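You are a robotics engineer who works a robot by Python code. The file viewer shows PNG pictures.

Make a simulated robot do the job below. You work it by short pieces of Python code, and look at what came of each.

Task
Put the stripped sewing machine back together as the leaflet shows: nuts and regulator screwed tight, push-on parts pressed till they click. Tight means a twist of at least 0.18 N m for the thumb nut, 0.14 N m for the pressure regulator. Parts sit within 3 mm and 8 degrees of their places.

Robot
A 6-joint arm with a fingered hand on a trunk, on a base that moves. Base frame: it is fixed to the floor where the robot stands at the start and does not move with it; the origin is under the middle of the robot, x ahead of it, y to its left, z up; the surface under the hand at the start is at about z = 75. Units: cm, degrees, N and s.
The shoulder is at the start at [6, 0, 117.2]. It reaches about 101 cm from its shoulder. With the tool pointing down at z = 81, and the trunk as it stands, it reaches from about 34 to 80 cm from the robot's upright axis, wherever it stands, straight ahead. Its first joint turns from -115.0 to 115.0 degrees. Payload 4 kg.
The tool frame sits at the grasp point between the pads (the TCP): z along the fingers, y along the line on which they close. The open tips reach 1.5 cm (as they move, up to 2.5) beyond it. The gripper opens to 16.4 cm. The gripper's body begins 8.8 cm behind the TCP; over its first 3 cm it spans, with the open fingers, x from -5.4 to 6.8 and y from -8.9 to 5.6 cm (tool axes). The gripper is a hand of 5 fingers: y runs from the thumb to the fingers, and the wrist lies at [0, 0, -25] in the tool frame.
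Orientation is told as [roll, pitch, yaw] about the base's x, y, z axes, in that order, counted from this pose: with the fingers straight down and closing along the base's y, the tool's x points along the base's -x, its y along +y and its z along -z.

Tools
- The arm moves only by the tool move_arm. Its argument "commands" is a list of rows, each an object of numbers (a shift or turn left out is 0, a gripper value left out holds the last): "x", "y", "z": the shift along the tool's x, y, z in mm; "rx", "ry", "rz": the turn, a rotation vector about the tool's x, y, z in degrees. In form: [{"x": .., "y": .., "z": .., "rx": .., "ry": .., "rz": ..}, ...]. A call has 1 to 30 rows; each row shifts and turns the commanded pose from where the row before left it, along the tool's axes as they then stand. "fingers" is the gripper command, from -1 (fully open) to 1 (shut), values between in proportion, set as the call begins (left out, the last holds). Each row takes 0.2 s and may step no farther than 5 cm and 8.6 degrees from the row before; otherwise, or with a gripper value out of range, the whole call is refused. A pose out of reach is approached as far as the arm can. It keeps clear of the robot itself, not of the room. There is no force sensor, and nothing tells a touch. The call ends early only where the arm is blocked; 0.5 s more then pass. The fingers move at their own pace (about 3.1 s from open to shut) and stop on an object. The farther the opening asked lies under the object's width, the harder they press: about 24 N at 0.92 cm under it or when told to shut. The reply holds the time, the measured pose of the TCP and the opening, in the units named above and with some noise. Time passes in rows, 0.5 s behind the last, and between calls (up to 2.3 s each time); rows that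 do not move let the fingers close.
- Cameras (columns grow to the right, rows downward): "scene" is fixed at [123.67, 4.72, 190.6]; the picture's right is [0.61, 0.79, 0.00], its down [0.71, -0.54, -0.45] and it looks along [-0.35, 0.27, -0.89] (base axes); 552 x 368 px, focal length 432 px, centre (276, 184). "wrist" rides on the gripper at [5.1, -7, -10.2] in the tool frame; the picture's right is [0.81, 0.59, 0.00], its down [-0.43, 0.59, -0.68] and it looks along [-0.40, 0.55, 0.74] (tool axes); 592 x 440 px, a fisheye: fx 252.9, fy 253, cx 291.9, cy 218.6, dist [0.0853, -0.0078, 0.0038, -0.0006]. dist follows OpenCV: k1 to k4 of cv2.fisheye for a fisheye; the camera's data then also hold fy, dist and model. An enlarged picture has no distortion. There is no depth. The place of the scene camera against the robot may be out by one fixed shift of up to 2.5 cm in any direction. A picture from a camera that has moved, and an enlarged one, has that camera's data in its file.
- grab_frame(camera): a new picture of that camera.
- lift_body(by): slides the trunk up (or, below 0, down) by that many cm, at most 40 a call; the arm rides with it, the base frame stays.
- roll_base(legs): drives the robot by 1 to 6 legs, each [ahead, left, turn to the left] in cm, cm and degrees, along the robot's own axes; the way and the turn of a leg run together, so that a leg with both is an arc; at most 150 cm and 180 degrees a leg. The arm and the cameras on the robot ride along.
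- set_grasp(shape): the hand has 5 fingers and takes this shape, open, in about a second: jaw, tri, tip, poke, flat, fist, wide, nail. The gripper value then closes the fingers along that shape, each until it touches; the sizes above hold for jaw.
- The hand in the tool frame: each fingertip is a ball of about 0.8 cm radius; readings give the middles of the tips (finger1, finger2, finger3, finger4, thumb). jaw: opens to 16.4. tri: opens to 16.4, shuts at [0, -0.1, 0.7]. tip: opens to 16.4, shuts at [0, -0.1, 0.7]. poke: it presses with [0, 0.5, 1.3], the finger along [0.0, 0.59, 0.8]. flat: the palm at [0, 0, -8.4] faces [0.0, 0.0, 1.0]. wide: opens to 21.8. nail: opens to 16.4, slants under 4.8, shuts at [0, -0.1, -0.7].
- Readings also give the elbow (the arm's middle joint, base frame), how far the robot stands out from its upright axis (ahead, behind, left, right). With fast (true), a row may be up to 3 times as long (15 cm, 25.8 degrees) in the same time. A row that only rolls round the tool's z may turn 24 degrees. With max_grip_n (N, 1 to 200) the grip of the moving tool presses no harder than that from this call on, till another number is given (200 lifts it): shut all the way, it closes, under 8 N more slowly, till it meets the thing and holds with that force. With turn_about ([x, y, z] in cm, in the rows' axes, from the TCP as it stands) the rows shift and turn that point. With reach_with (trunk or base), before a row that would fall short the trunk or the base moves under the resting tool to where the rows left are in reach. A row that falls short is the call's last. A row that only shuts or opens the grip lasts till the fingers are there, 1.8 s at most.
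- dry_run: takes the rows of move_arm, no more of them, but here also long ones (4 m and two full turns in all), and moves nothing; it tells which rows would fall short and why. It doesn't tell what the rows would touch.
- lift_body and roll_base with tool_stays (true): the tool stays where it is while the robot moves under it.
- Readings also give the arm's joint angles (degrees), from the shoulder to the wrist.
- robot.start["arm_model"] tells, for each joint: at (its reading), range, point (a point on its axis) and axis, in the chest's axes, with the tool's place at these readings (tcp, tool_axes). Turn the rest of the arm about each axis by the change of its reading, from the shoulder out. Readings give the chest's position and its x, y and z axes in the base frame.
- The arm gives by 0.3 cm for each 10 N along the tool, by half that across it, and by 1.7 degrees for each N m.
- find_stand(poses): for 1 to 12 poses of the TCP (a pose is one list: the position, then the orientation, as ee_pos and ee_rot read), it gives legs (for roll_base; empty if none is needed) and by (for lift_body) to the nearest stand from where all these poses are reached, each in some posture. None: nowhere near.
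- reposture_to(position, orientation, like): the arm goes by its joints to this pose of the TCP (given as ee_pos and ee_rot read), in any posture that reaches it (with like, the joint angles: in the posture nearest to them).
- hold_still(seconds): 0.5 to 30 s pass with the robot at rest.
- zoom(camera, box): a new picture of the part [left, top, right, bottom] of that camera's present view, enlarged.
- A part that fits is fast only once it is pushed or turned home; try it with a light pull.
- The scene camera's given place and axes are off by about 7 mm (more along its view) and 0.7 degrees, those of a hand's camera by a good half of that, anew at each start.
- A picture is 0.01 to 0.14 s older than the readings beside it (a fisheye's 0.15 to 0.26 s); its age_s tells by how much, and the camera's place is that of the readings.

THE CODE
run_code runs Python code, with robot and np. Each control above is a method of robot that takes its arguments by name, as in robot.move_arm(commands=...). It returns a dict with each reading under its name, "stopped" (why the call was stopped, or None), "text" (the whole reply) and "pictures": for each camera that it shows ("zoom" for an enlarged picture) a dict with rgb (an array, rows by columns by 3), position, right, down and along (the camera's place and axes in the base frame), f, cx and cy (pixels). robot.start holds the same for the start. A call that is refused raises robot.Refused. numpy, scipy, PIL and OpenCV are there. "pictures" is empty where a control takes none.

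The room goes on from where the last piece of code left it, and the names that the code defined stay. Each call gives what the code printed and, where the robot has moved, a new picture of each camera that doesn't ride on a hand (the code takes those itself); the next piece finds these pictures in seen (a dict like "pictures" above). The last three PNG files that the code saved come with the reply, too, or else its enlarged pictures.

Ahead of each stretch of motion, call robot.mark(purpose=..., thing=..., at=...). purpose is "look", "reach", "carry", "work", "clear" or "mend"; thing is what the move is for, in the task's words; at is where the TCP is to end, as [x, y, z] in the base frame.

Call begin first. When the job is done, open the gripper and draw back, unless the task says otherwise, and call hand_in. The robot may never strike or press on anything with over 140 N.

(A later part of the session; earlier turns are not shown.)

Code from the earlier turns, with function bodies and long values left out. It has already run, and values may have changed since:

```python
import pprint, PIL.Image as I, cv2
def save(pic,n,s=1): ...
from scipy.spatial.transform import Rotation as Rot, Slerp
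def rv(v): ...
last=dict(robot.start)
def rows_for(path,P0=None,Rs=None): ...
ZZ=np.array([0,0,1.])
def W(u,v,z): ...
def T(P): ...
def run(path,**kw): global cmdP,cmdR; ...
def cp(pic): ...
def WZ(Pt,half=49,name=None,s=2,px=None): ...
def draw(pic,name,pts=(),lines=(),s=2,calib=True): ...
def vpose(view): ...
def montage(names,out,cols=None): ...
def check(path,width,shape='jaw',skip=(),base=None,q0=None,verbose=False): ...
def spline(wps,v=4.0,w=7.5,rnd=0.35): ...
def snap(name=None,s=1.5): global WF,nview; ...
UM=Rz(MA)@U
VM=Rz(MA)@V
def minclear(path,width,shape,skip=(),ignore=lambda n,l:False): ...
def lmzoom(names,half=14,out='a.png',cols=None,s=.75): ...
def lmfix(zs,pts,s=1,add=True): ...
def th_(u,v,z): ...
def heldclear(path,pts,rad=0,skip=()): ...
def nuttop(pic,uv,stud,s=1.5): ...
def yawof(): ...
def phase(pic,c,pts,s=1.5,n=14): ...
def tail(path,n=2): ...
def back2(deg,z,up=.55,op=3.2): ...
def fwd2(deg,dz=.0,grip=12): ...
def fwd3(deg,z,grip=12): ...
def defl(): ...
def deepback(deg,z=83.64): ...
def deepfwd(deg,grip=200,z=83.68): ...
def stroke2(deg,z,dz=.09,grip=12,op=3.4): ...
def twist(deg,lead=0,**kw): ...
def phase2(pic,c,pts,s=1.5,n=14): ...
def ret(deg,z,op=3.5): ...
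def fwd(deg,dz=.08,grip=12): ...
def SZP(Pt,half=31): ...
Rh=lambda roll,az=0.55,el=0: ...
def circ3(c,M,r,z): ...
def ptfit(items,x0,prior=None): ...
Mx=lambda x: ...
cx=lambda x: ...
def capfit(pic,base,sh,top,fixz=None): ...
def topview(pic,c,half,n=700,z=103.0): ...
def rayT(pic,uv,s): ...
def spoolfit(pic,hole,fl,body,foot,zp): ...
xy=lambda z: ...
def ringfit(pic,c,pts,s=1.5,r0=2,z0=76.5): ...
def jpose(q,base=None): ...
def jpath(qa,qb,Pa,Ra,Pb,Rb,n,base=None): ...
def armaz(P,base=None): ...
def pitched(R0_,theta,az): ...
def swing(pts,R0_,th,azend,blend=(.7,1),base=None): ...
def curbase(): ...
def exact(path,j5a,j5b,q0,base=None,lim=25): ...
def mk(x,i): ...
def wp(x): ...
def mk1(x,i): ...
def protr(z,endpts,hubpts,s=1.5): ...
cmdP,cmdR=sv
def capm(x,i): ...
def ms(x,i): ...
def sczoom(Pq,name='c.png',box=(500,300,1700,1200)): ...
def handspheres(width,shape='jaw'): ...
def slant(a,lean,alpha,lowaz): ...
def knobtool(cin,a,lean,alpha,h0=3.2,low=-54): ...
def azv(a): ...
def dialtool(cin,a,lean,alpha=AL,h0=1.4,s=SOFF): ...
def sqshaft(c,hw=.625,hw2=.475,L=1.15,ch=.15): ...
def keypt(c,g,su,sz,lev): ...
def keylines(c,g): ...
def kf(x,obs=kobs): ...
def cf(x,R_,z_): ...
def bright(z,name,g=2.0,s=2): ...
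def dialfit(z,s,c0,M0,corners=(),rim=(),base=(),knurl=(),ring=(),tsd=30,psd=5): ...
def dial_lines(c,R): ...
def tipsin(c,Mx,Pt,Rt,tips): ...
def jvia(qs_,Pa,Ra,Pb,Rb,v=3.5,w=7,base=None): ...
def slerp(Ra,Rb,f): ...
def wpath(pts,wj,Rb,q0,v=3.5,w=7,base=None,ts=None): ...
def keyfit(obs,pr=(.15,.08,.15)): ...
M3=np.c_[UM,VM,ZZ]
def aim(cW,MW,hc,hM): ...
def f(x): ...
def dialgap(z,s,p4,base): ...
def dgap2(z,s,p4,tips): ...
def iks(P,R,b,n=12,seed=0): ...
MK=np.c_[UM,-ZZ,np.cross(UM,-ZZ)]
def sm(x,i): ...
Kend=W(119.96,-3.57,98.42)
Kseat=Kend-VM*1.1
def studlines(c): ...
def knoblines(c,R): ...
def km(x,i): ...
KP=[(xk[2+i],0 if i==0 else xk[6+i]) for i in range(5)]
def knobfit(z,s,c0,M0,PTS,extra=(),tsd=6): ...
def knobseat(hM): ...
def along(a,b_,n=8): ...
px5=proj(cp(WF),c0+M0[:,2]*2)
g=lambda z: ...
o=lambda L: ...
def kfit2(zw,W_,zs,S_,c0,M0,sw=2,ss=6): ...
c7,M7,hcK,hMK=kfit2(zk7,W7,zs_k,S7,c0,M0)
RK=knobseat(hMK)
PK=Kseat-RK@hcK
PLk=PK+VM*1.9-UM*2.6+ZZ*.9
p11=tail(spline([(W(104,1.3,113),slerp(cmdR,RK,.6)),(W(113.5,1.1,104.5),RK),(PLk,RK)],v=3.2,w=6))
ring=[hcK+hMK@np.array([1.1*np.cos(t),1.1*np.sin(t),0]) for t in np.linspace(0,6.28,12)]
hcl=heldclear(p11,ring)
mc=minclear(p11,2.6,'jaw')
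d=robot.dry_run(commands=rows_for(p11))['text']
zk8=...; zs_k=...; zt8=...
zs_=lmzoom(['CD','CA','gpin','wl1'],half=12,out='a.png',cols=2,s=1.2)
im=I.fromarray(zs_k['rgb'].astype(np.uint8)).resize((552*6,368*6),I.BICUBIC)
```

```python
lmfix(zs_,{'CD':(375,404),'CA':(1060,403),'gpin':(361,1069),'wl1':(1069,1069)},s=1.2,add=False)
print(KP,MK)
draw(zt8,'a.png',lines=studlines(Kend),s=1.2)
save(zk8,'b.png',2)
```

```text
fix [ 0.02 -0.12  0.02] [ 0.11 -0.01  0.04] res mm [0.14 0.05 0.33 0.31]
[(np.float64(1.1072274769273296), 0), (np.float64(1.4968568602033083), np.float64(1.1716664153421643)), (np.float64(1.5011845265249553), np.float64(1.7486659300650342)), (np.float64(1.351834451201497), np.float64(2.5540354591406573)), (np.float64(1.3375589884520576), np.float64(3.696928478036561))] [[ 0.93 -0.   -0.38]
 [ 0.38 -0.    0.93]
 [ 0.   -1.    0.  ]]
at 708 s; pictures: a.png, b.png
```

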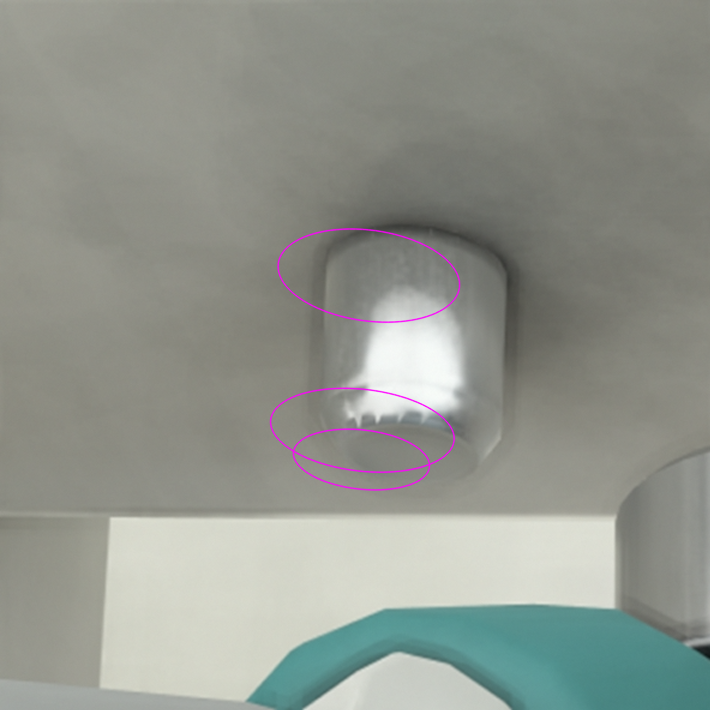

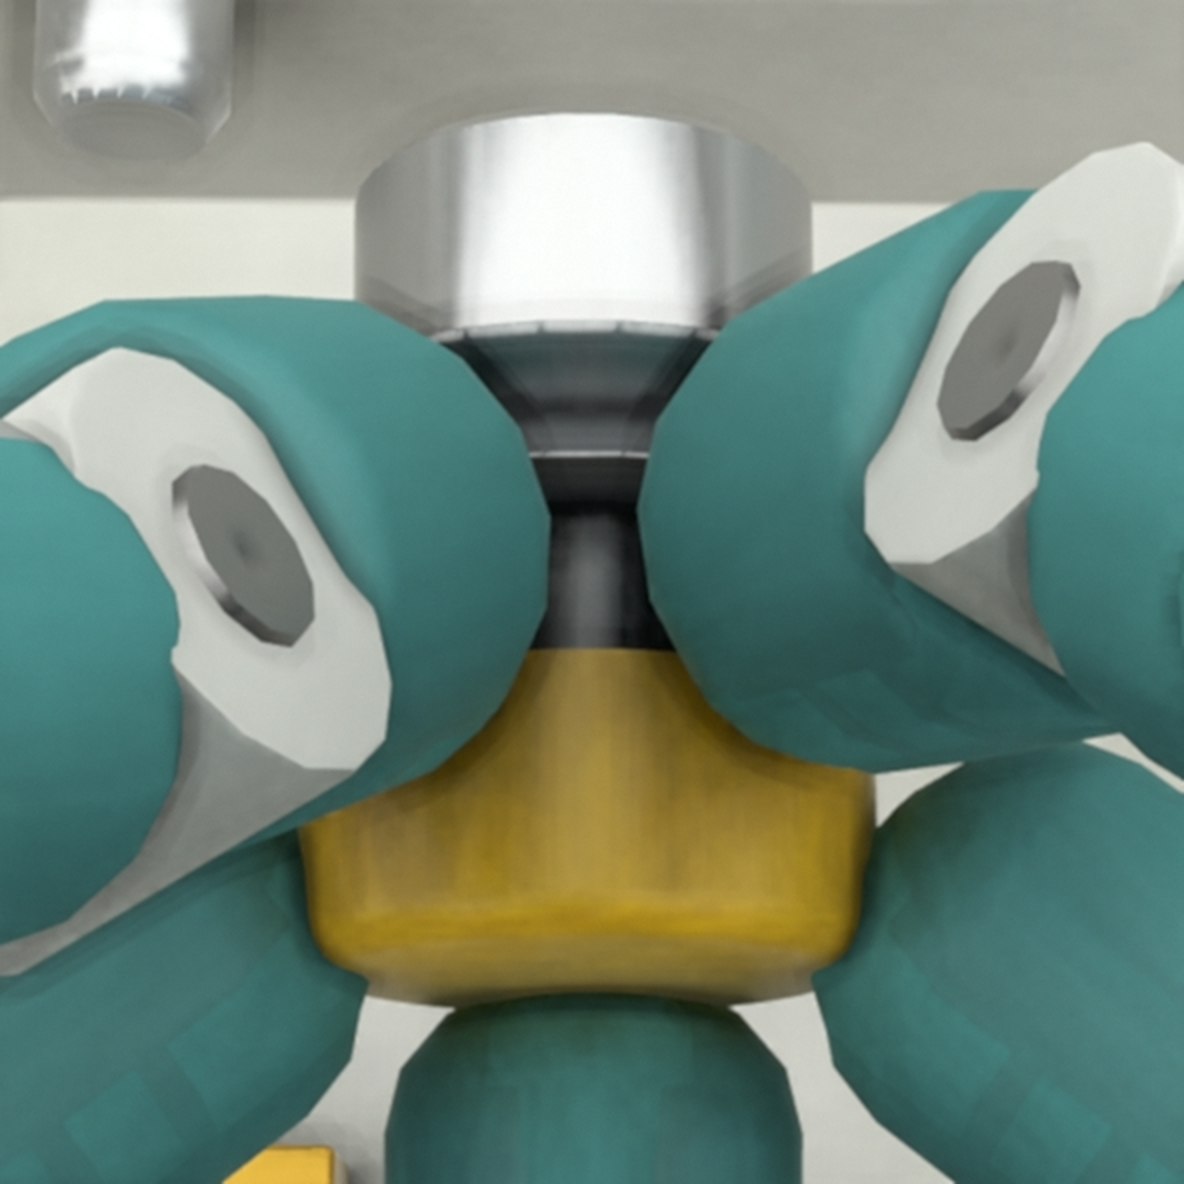

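```python
print('cam',T(cp(zt8)['position']),'dir to stud',T(Kend-cp(zt8)['position']))
base_=[(327,266),(360,236),(415,226),(470,240),(506,276)]
tipc=[(345,452),(410,423),(478,462),(415,480)]
ch_=[(323,422),(502,437)]
def st(x): return Kend+M3@x[:3]
it=[(zt8,1.2,base_,lambda x:circ3(st(x),MK,.5,-x[3])),(zt8,1.2,tipc,lambda x:circ3(st(x),MK,x[4],0)),(zt8,1.2,ch_,lambda x:circ3(st(x),MK,.5,-x[5]))]
for sv in (.02,.1,1):
    x=ptfit(it,[0,0,0,1.1,.37,.15],prior=lambda x:np.r_[(x[1]-(x[3]-1.1))/sv*2,(x[3]-1.1)/.2,(x[4]-.37)/.05,(x[5]-.15)/.05]); print(np.round(x,3),T(st(x)))
Pt,Rt=vpose(WF['view']); c0=Pt+Rt@hcK; M0=Rt@hMK; print('knob',T(c0),T(M0[:,2]))
W_={(1.107,.08):[(356,220),(378,180),(430,145),(500,121),(585,113),(670,120),(740,143),(790,177),(812,218)],(1.497,1.17):[(468,328),(543,321),(620,321),(697,328)],(1.5,1.75):[(545,452),(625,452)],(1.35,2.554):[(530,648),(600,648),(670,650)]}
draw(zk8,'a.png',lines=knoblines(c0,M0),s=2)
draw(zs_k,'b.png',lines=knoblines(c0,M0)+studlines(Kend),s=2)
print(zs_k['rgb'].shape)
```

```text
cam [117.08   3.06 112.16] dir to stud [  2.88  -6.63 -13.74]
rms px 1.18 sd [0.   0.01 0.02 0.01 0.   0.01]
[-0.28 -0.04  0.02  1.06  0.36  0.08] [119.68  -3.61  98.44]
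rms px 1.17 sd [0.01 0.03 0.07 0.01 0.   0.01]
[-0.27 -0.06 -0.03  1.07  0.37  0.08] [119.69  -3.63  98.39]
rms px 1.14 sd [0.02 0.05 0.11 0.01 0.   0.02]
[-0.25 -0.12 -0.14  1.08  0.37  0.1 ] [119.71  -3.69  98.28]
knob [117.35  -2.91  99.17] [-0.01  1.    0.  ]
(368, 552, 3)
at 708 s; pictures: a.png, b.png
```

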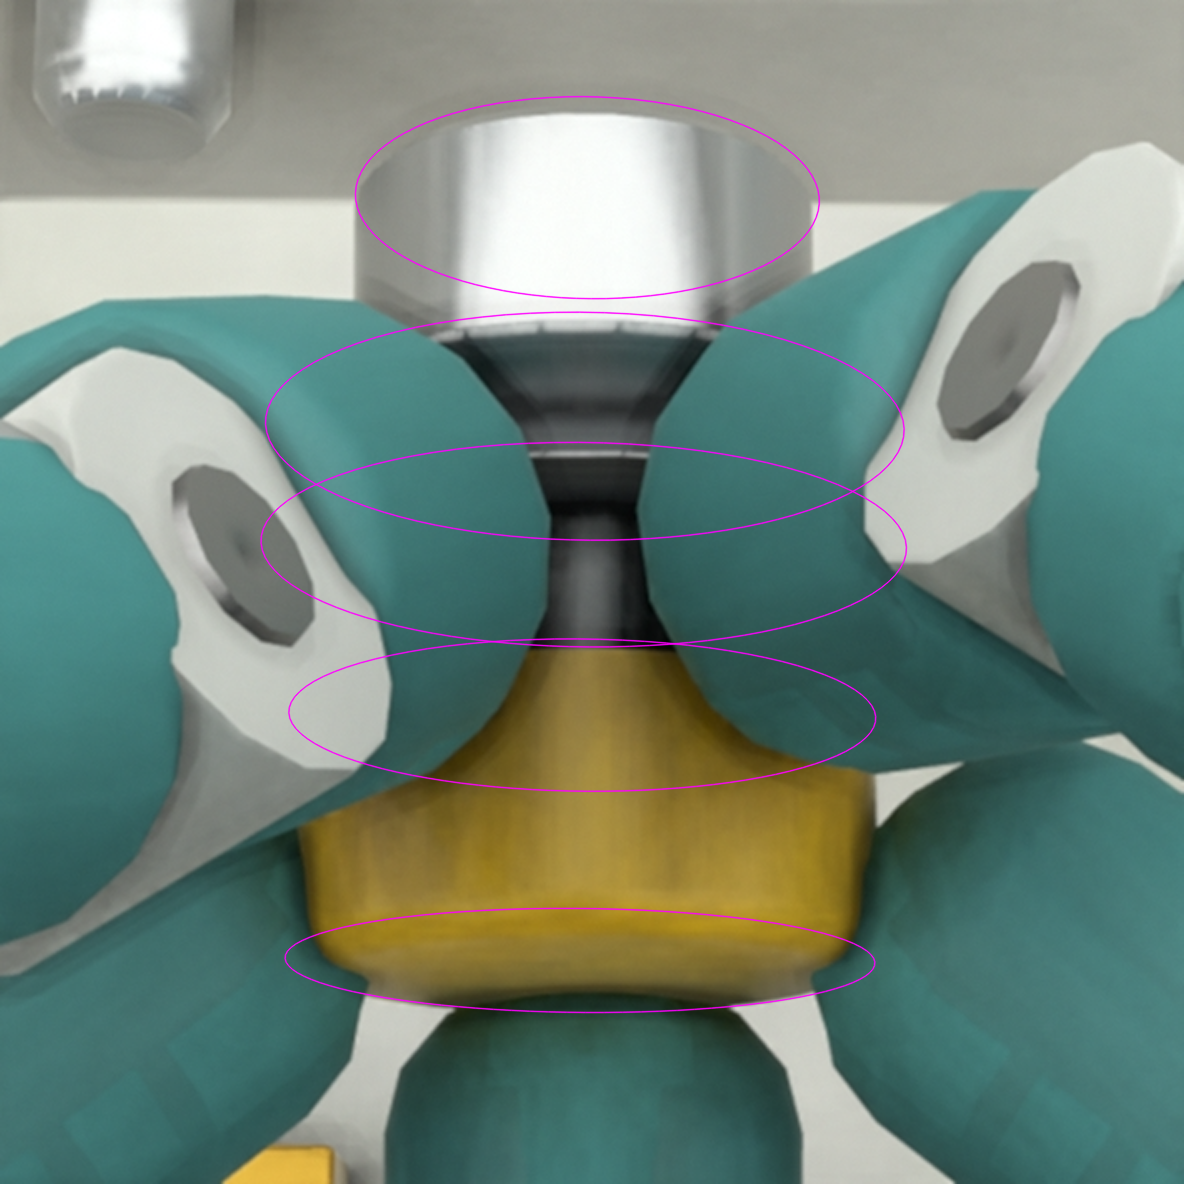

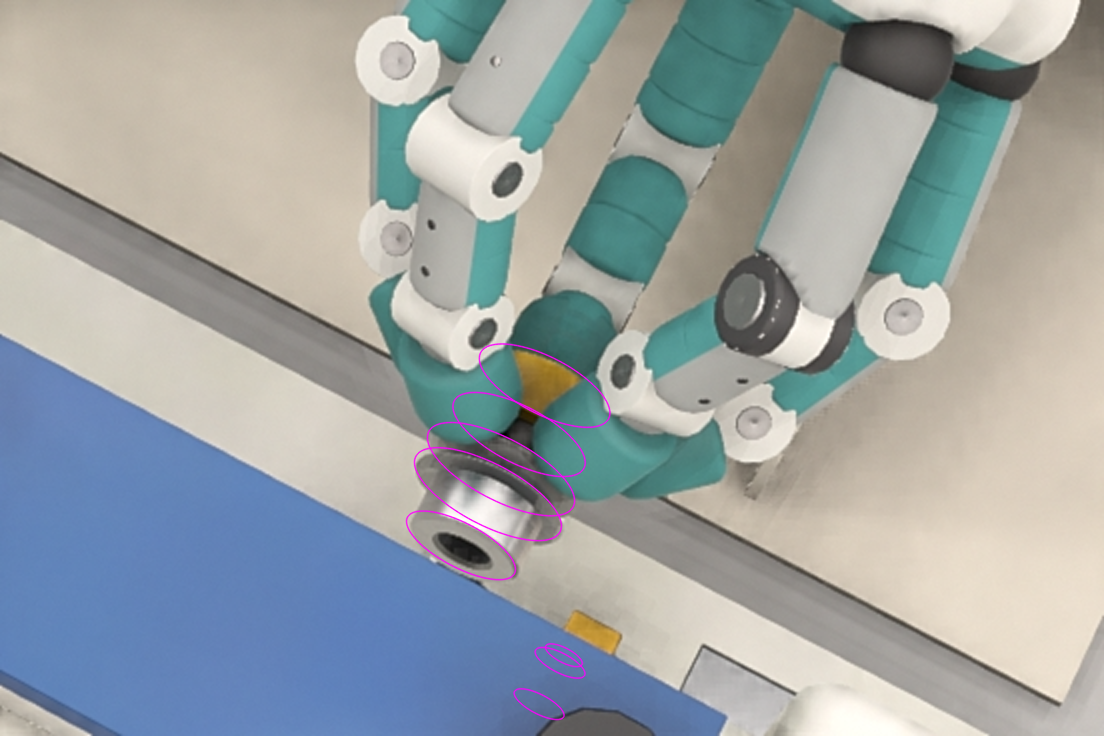

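```python
off=np.array([1050,1050])
S_={'bore':[tuple(np.array(p)+off) for p in [(248,565),(290,545),(380,583),(426,638),(400,658),(300,622)]],(1.497,1.17):[tuple(np.array(p)+off) for p in [(199,355),(240,313),(330,315),(450,357),(560,428),(636,530),(590,583)]]}
c1,M1,h1,hM1=kfit2(zk8,W_,zs_k,S_,c0,M0)
print(T(c1),T(M1[:,2]),T(c1-c0))
draw(zk8,'a.png',lines=knoblines(c1,M1),s=2)
draw(zs_k,'t.png',lines=knoblines(c1,M1)+[circ3(c1,M1,.62,0)],s=6)
I.open('t.png').crop((1050,1050,1850,1850)).save('b.png')
save(zs_k,'t.png',6); I.open('t.png').crop((1050,1050,1850,1850)).save('c.png')
```

```text
rms px 2.49 sd [0.02 0.   0.01 0.11 0.14 0.01 0.01 0.05 0.  ]
[-0.06  0.01 -0.03  0.65 -1.11  0.06  0.01  1.02  0.6 ]
[ 0.9  -1.37  3.43] slant 38.35882596456638 -54.603755771228734
[117.37  -2.93  99.11] [-0.02  1.   -0.02] [ 0.01 -0.03 -0.06]
at 708 s; pictures: a.png, b.png, c.png
```

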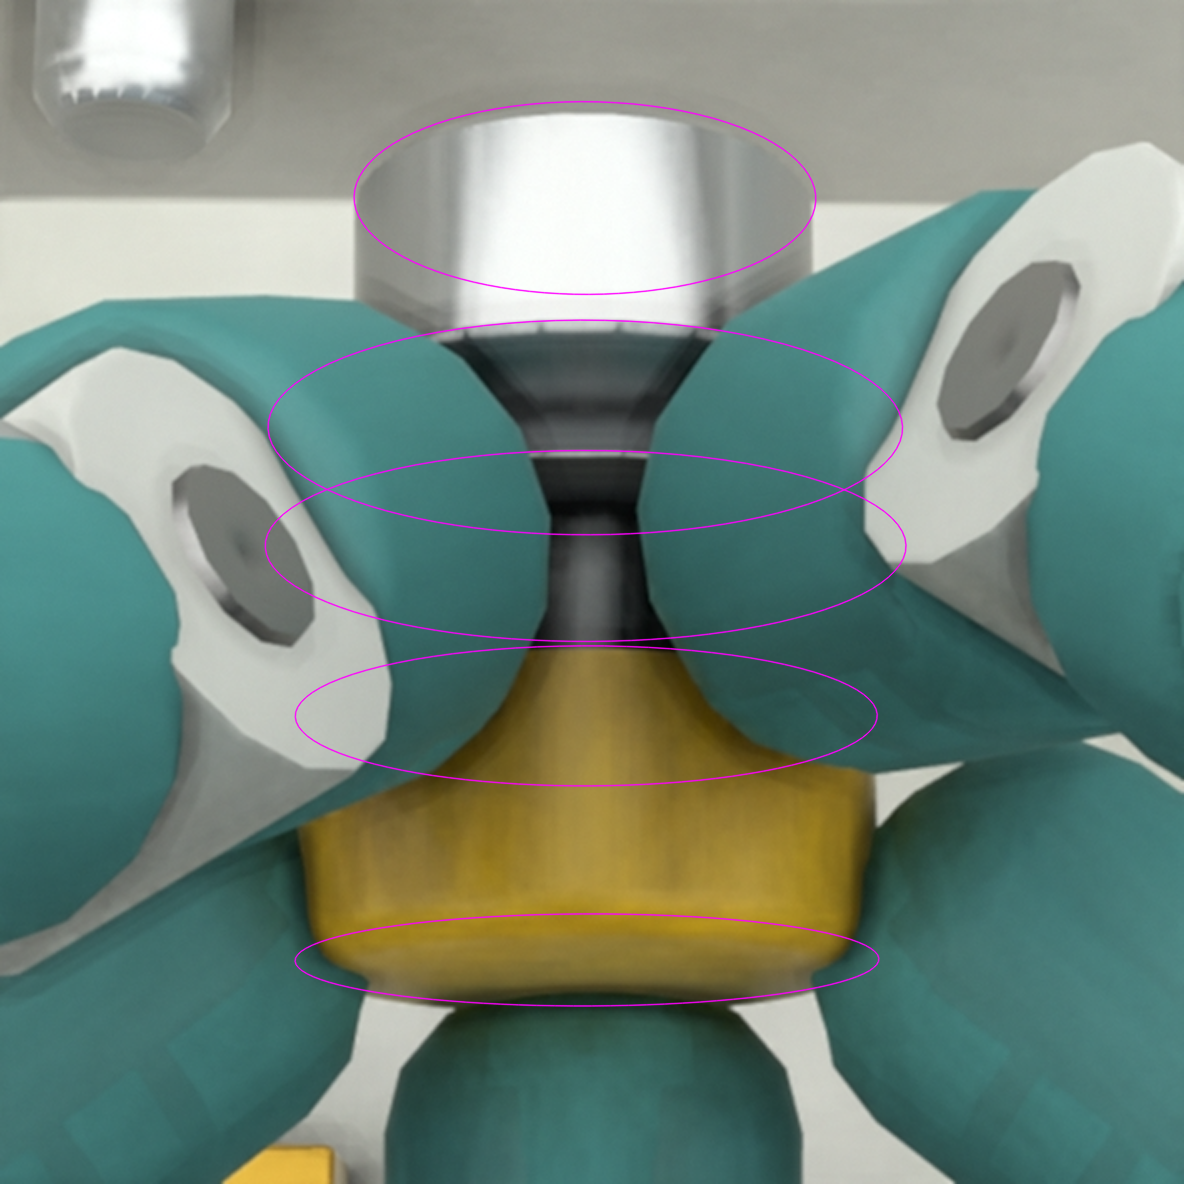

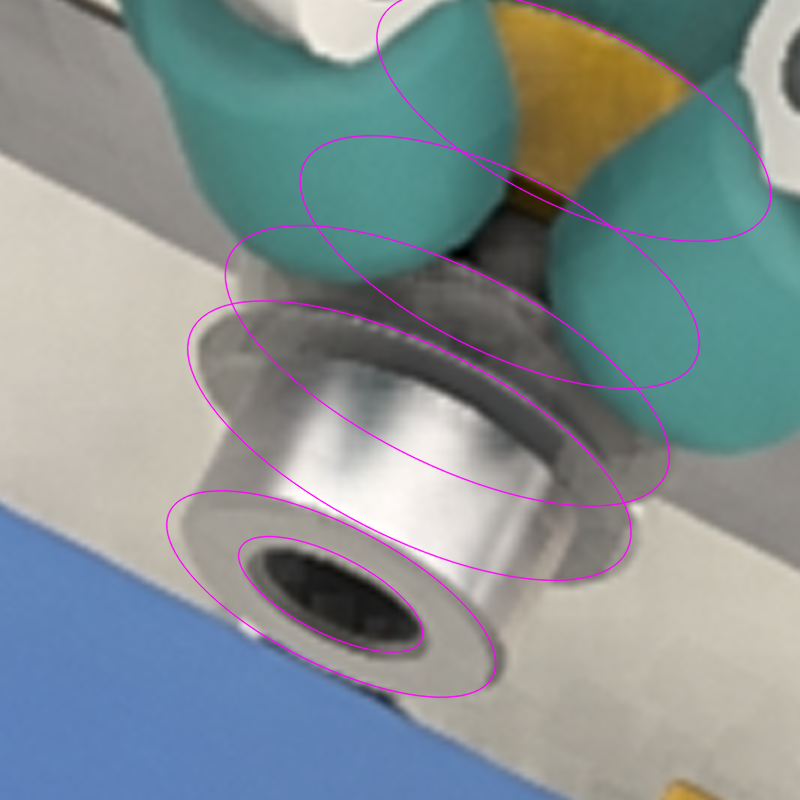

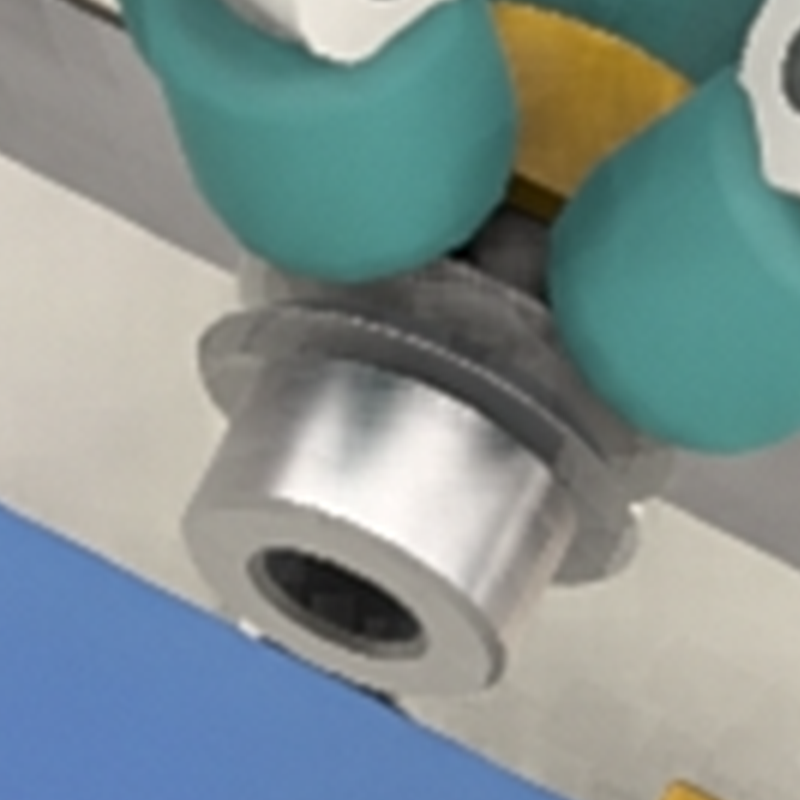

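```python
Kend=W(119.685,-3.62,98.41); Kseat=Kend-VM*1.07
hcK=h1; hMK=Rt.T@(M0@rv(np.array([.45,-.7,0])))
MS=knobseat(hMK)
P1,R1=aim(Kend+VM*.3,MS,hcK,hMK); print(T(P1),T(cmdP),np.degrees(Rot.from_matrix(R1@cmdR.T).as_rotvec()))
path=tail(spline([(P1,R1)],v=1.0))
print(len(path)); print(robot.dry_run(commands=rows_for(path))['text'])
```

```text
[119.08  -6.46  96.69] [117.24   0.89 100.03] [-47.42 -70.27 138.55]
25
would fall short: row 5, 6, 7, 8, 9, 10, 11, 12, 13, 14, 15, 16, 17, 18, 19, 20, 21, 22, 23 (row 5: joint 4 at its end (1 is at the shoulder); short by 0.2 cm and 4.0 degrees; no clear posture reaches the last pose from here; with reach_with the robot looks for a place from which the rows are in reach)
fingertips at the last pose, as now bent (base frame): [[113.0, 38.1, 98.6], [114.9, 38.0, 97.4], [114.4, 38.6, 95.4], [112.3, 38.8, 95.1], [111.5, 38.5, 97.1]]
at 708 s; pictures: scene
```

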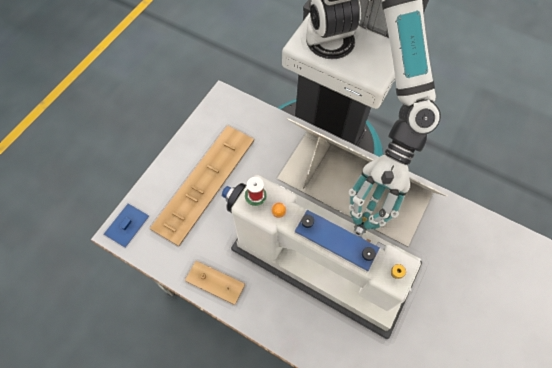

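```python
MS=knobseat(hMK)@hMK; print(T(MS[:,2]),T(VM))
P1,R1=aim(Kend+VM*.3,MS,hcK,hMK); print(T(P1),T(cmdP),np.degrees(Rot.from_matrix(R1@cmdR.T).as_rotvec()))
path=tail(spline([(P1,R1)],v=1.0))
print(len(path)); print(robot.dry_run(commands=rows_for(path))['text'])
check(path,2.1,'jaw')
```

```text
[-0.01  1.   -0.  ] [-0.01  1.    0.  ]
[119.57   0.5   99.37] [117.24   0.89 100.03] [ 0.78 -0.52 -0.39]
6
every row is in reach
fingertips at the last pose, as now bent (base frame): [[110.6, 42.8, 100.1], [109.4, 43.8, 98.5], [110.9, 45.1, 97.5], [112.7, 45.2, 98.5], [112.5, 43.7, 100.1]]
ikerr 0.00 q end [ -50.   15.    0.  115.  -76.   38. -107.] j6 [38. 38.] maxstep 1.0 [(1.7, 'leaf', 'palm'), (2.0, 'tstud', 'nail'), (2.1, 'head', 'f5'), (3.1, 'arm', 'f5')]
at 708 s; pictures: scene
```

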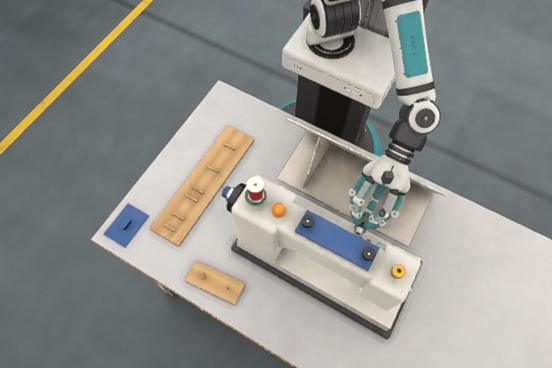

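```python
robot.mark(purpose='carry',thing='tension knob',at=[float(x) for x in P1-VM*1.37])
run(path)
snap('a.png')
zs_=lmzoom(['CD','CA','gpin','wl1'],out='b.png',cols=2,s=1.2)
Pt,Rt=vpose(WF['view']); c0=Pt+Rt@hcK; M0=Rt@hMK
zk9=WZ(Kend+VM*.3,half=49); draw(zk9,'c.png',lines=knoblines(c0,M0)[:2]+studlines(Kend),s=2)
```

```text
t 709.3 stop None T [119.54   0.47  99.27] err(uvz) [-0.03 -0.03 -0.1 ] rot [-46.2, 27.5, 45.7] rerr [ 0.    0.29 -0.33] w 2.6 q [-49.5, 14.1, 0.0, 115.8, -76.7, 38.2, -106.5]
at 709 s; pictures: scene, a.png, b.png, c.png
```

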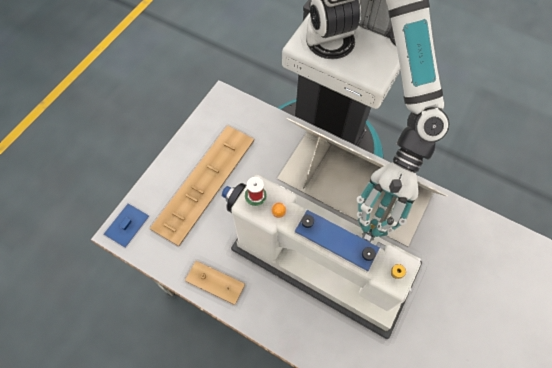

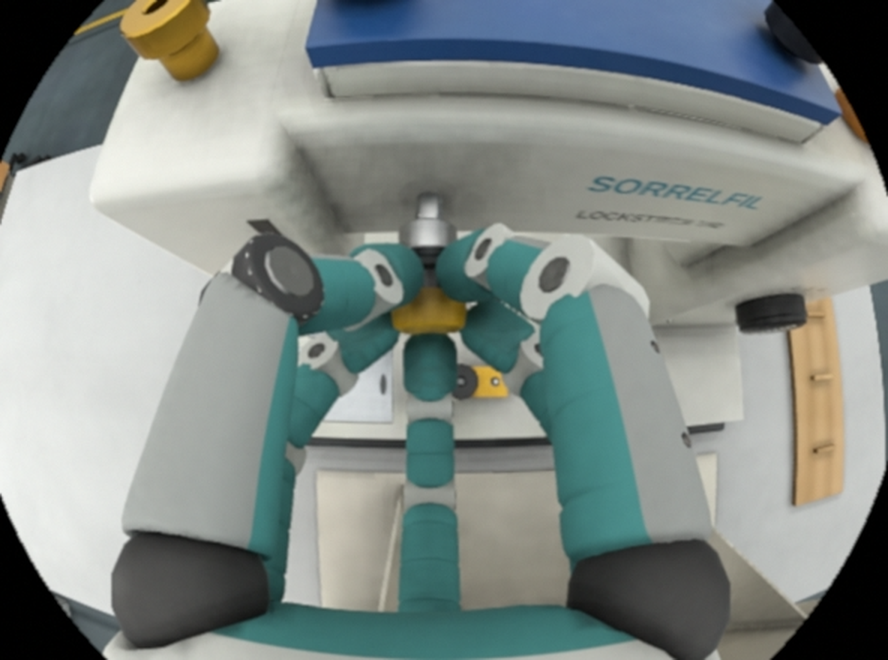

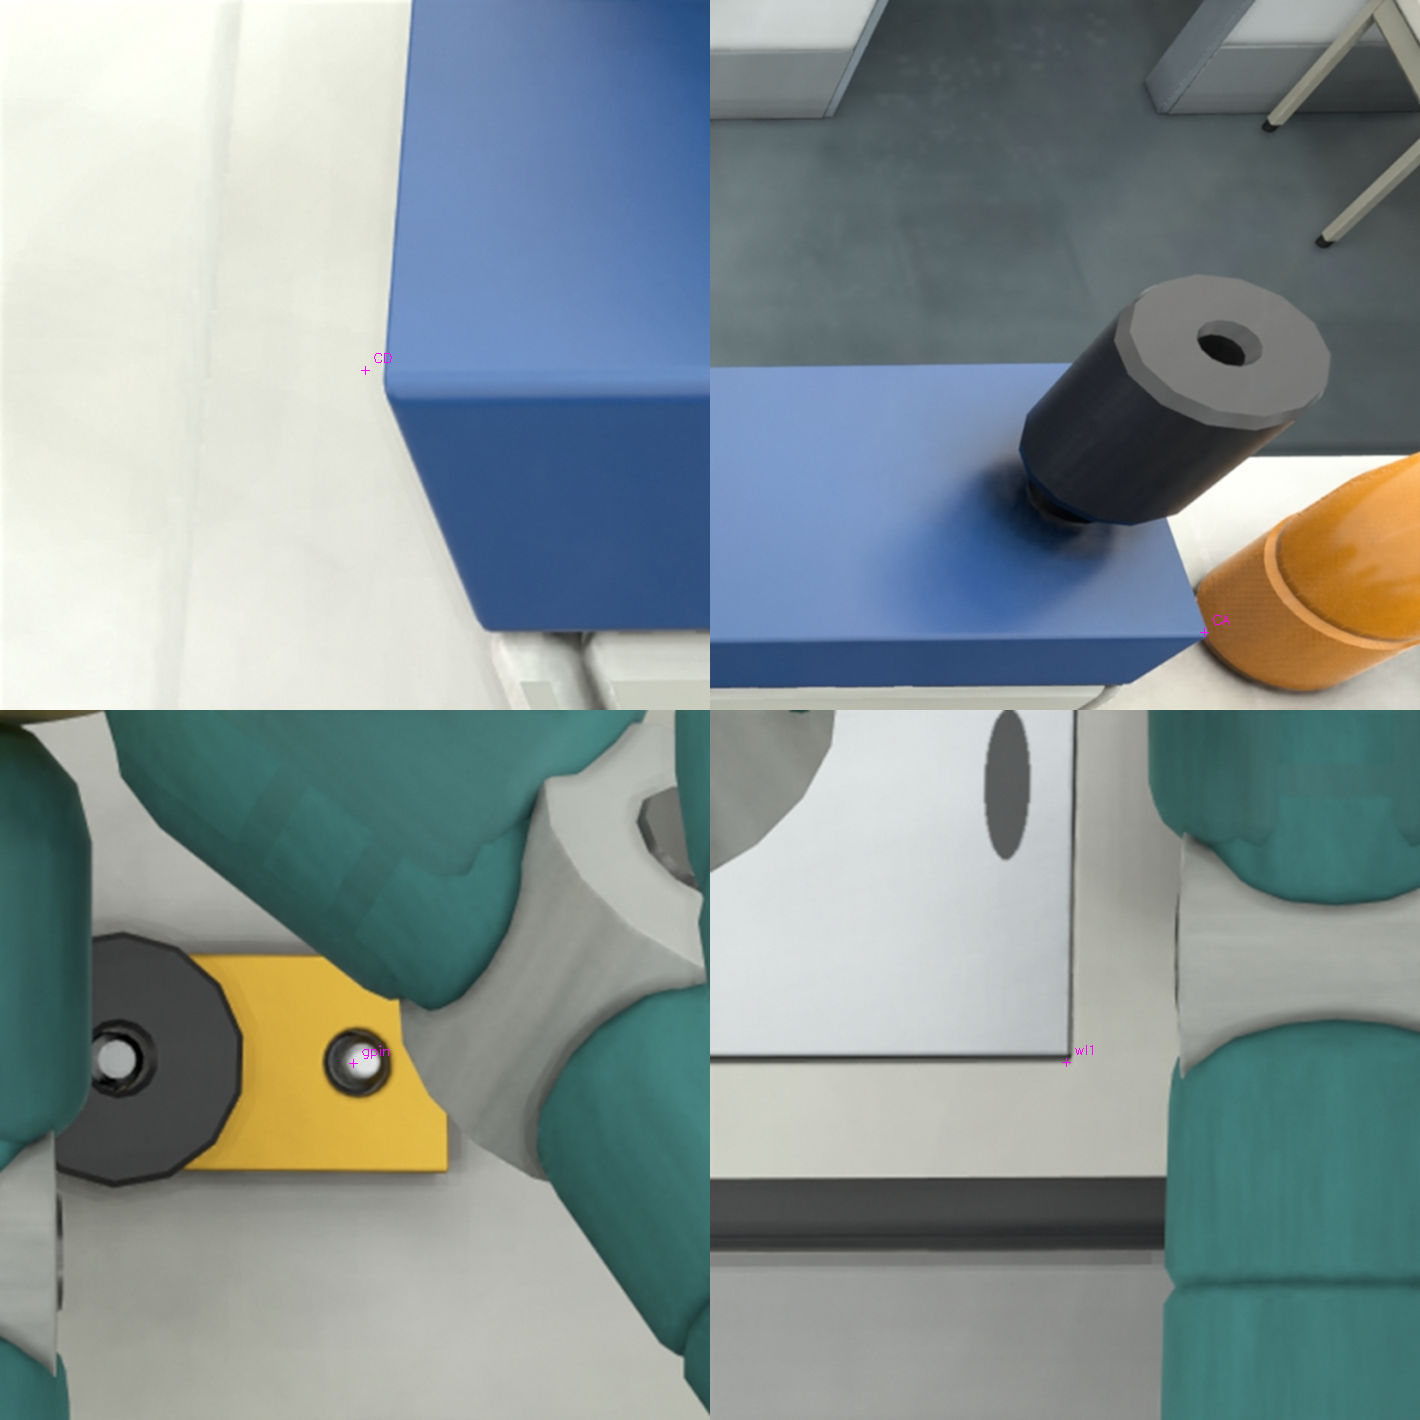

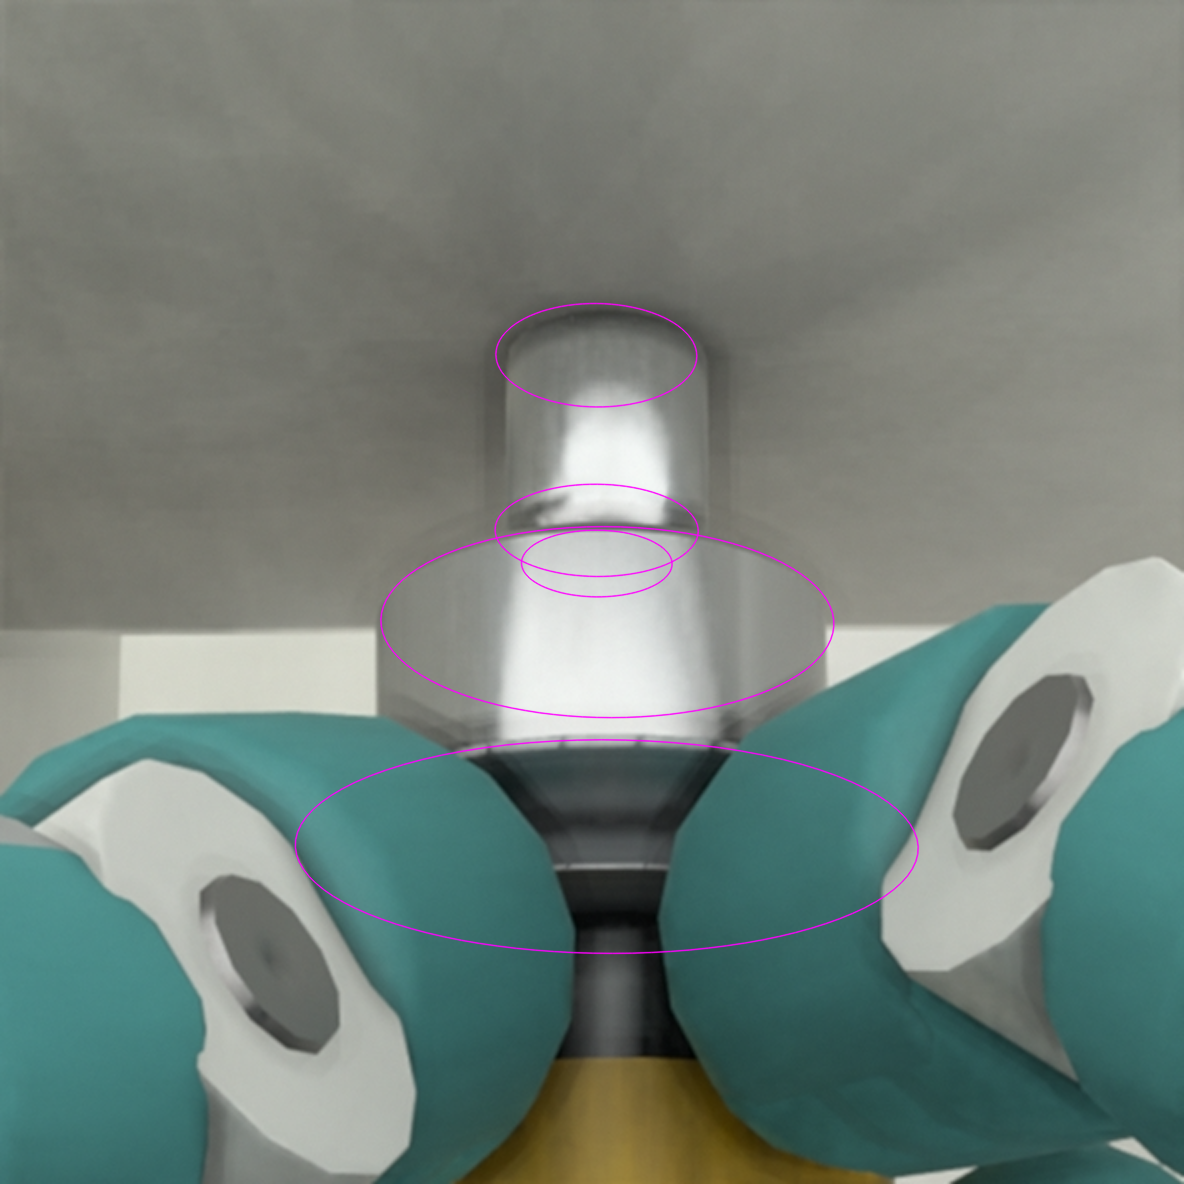

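```python
lmfix(zs_,{'CD':(386,393),'CA':(1207,634),'gpin':(361,1062),'wl1':(1072,1059)},s=1.2,add=False)
Pt,Rt=vpose(WF['view']); c0=Pt+Rt@hcK; M0=Rt@hMK; print('knob',T(c0),T(M0[:,2]),'stud',T(Kend))
PA=cmdP.copy(); RA=cmdR.copy()
dz=float(np.clip(Kend[2]-c0[2],-.06,.06))*.5
PA=PA+ZZ*dz-UM*.02
path=tail([(PA-VM*d,RA) for d in (.1,.3,.5,.7,.9,1.1)],n=1)
run(path); defl()
snap()
zk10=WZ(Kend-VM*.5,half=49); save(zk10,'c.png',2)
```

```text
fix [ 0.03 -0.02  0.05] [ 0.11 -0.04  0.04] res mm [0.13 0.04 0.22 0.23]
knob [119.66  -3.31  98.43] [-0.01  1.    0.  ] stud [119.68  -3.62  98.41]
t 710.8 stop None T [119.67  -0.56  99.19] err(uvz) [ 0.11  0.04 -0.17] rot [-46.3, 27.5, 45.7] rerr [-0.06  0.22 -0.28] w 2.6 q [-48.5, 15.1, 0.0, 114.4, -76.7, 37.6, -107.3]
defl [ 0.7 -0.3  1.3  0.4 -0.3] r [1.92 1.82 1.78 1.87 1.8 ] z [0.6  0.52 0.65 0.45 0.55] roll -0.01
at 711 s; pictures: scene, c.png
```

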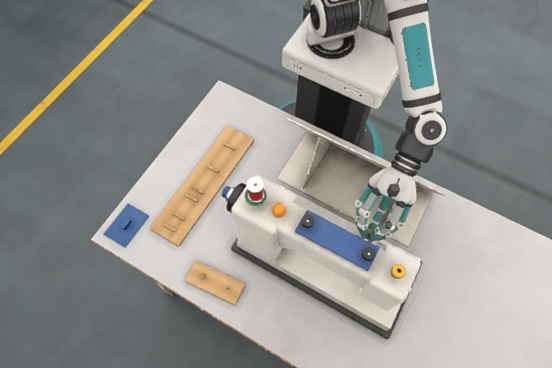

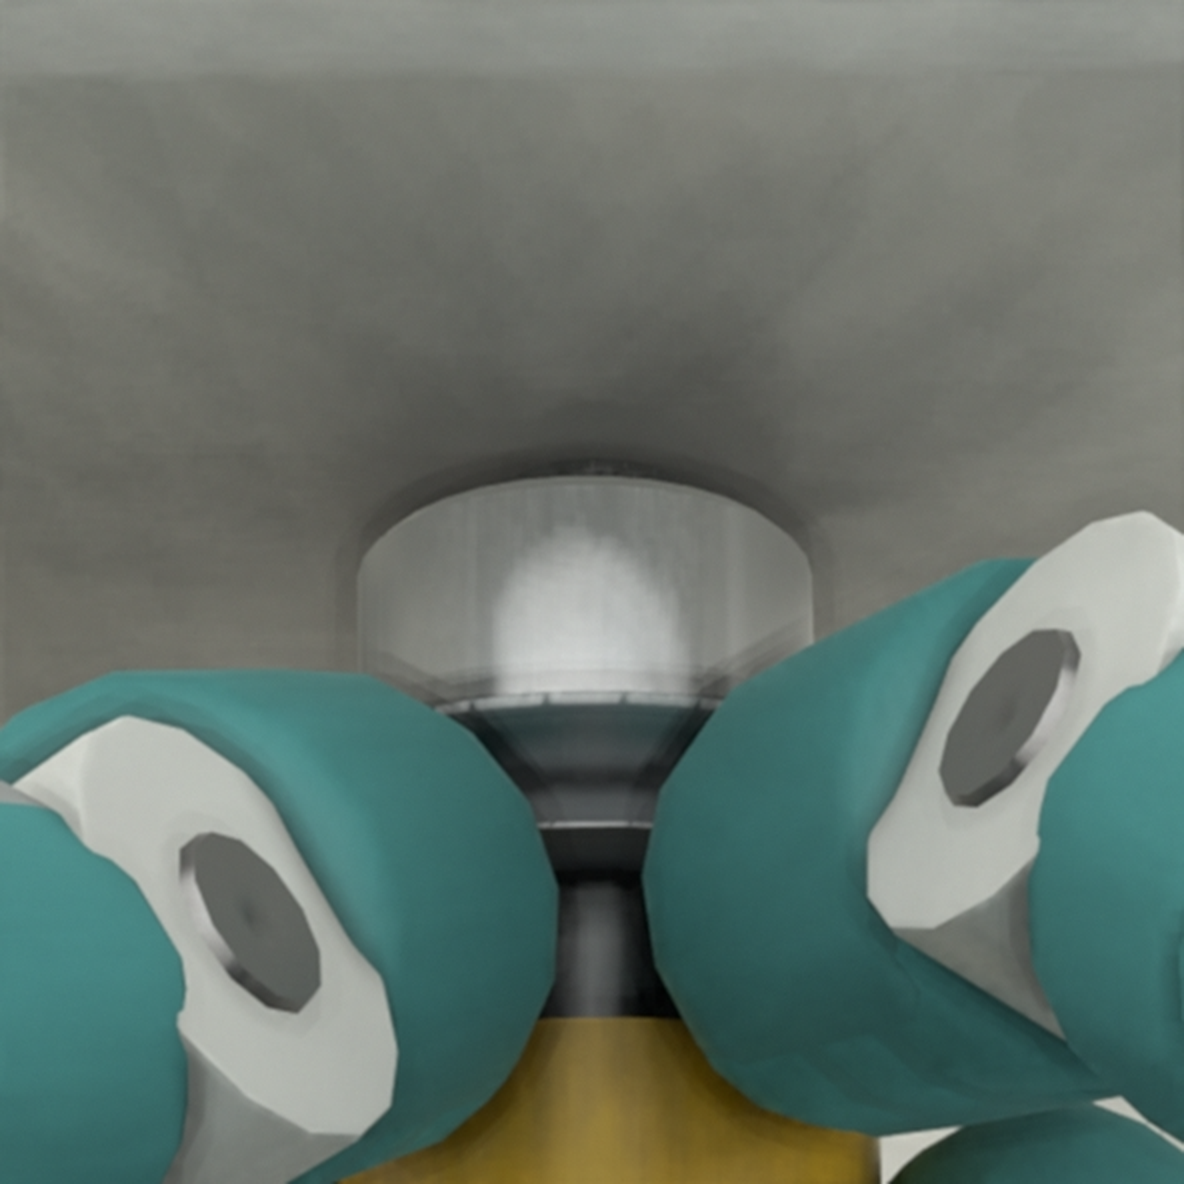

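```python
robot.mark(purpose='work',thing='tension knob',at=[float(x) for x in PA-VM*1.38])
zt_=RA[:,2]
def pushK(F): return F*(-VM*.015+.015*zt_*(zt_@-VM))
PS=PA-VM*1.38
path=[(PA-VM*1.25,RA),(PS,RA),(PS+pushK(3),RA),(PS+pushK(4),RA)]
run(path); defl()
snap()
zs_=lmzoom(['CD','CA','gpin','wl1'],out='b.png',cols=2,s=1.2)
zk11=WZ(Kend-VM*.5,half=49); save(zk11,'c.png',2)
```

```text
t 711.7 stop None T [119.7   -0.78  99.33] err(uvz) [0.14 0.2  0.  ] rot [-46.1, 27.3, 45.7] rerr [ 0.21  0.21 -0.38] w 2.6 q [-48.2, 15.3, 0.0, 114.1, -76.5, 37.4, -107.8]
defl [ 0.7 -0.3  1.3  0.4 -0.3] r [1.92 1.82 1.78 1.87 1.8 ] z [0.6  0.52 0.65 0.45 0.55] roll 0.14
at 712 s; pictures: scene, b.png, c.png
```

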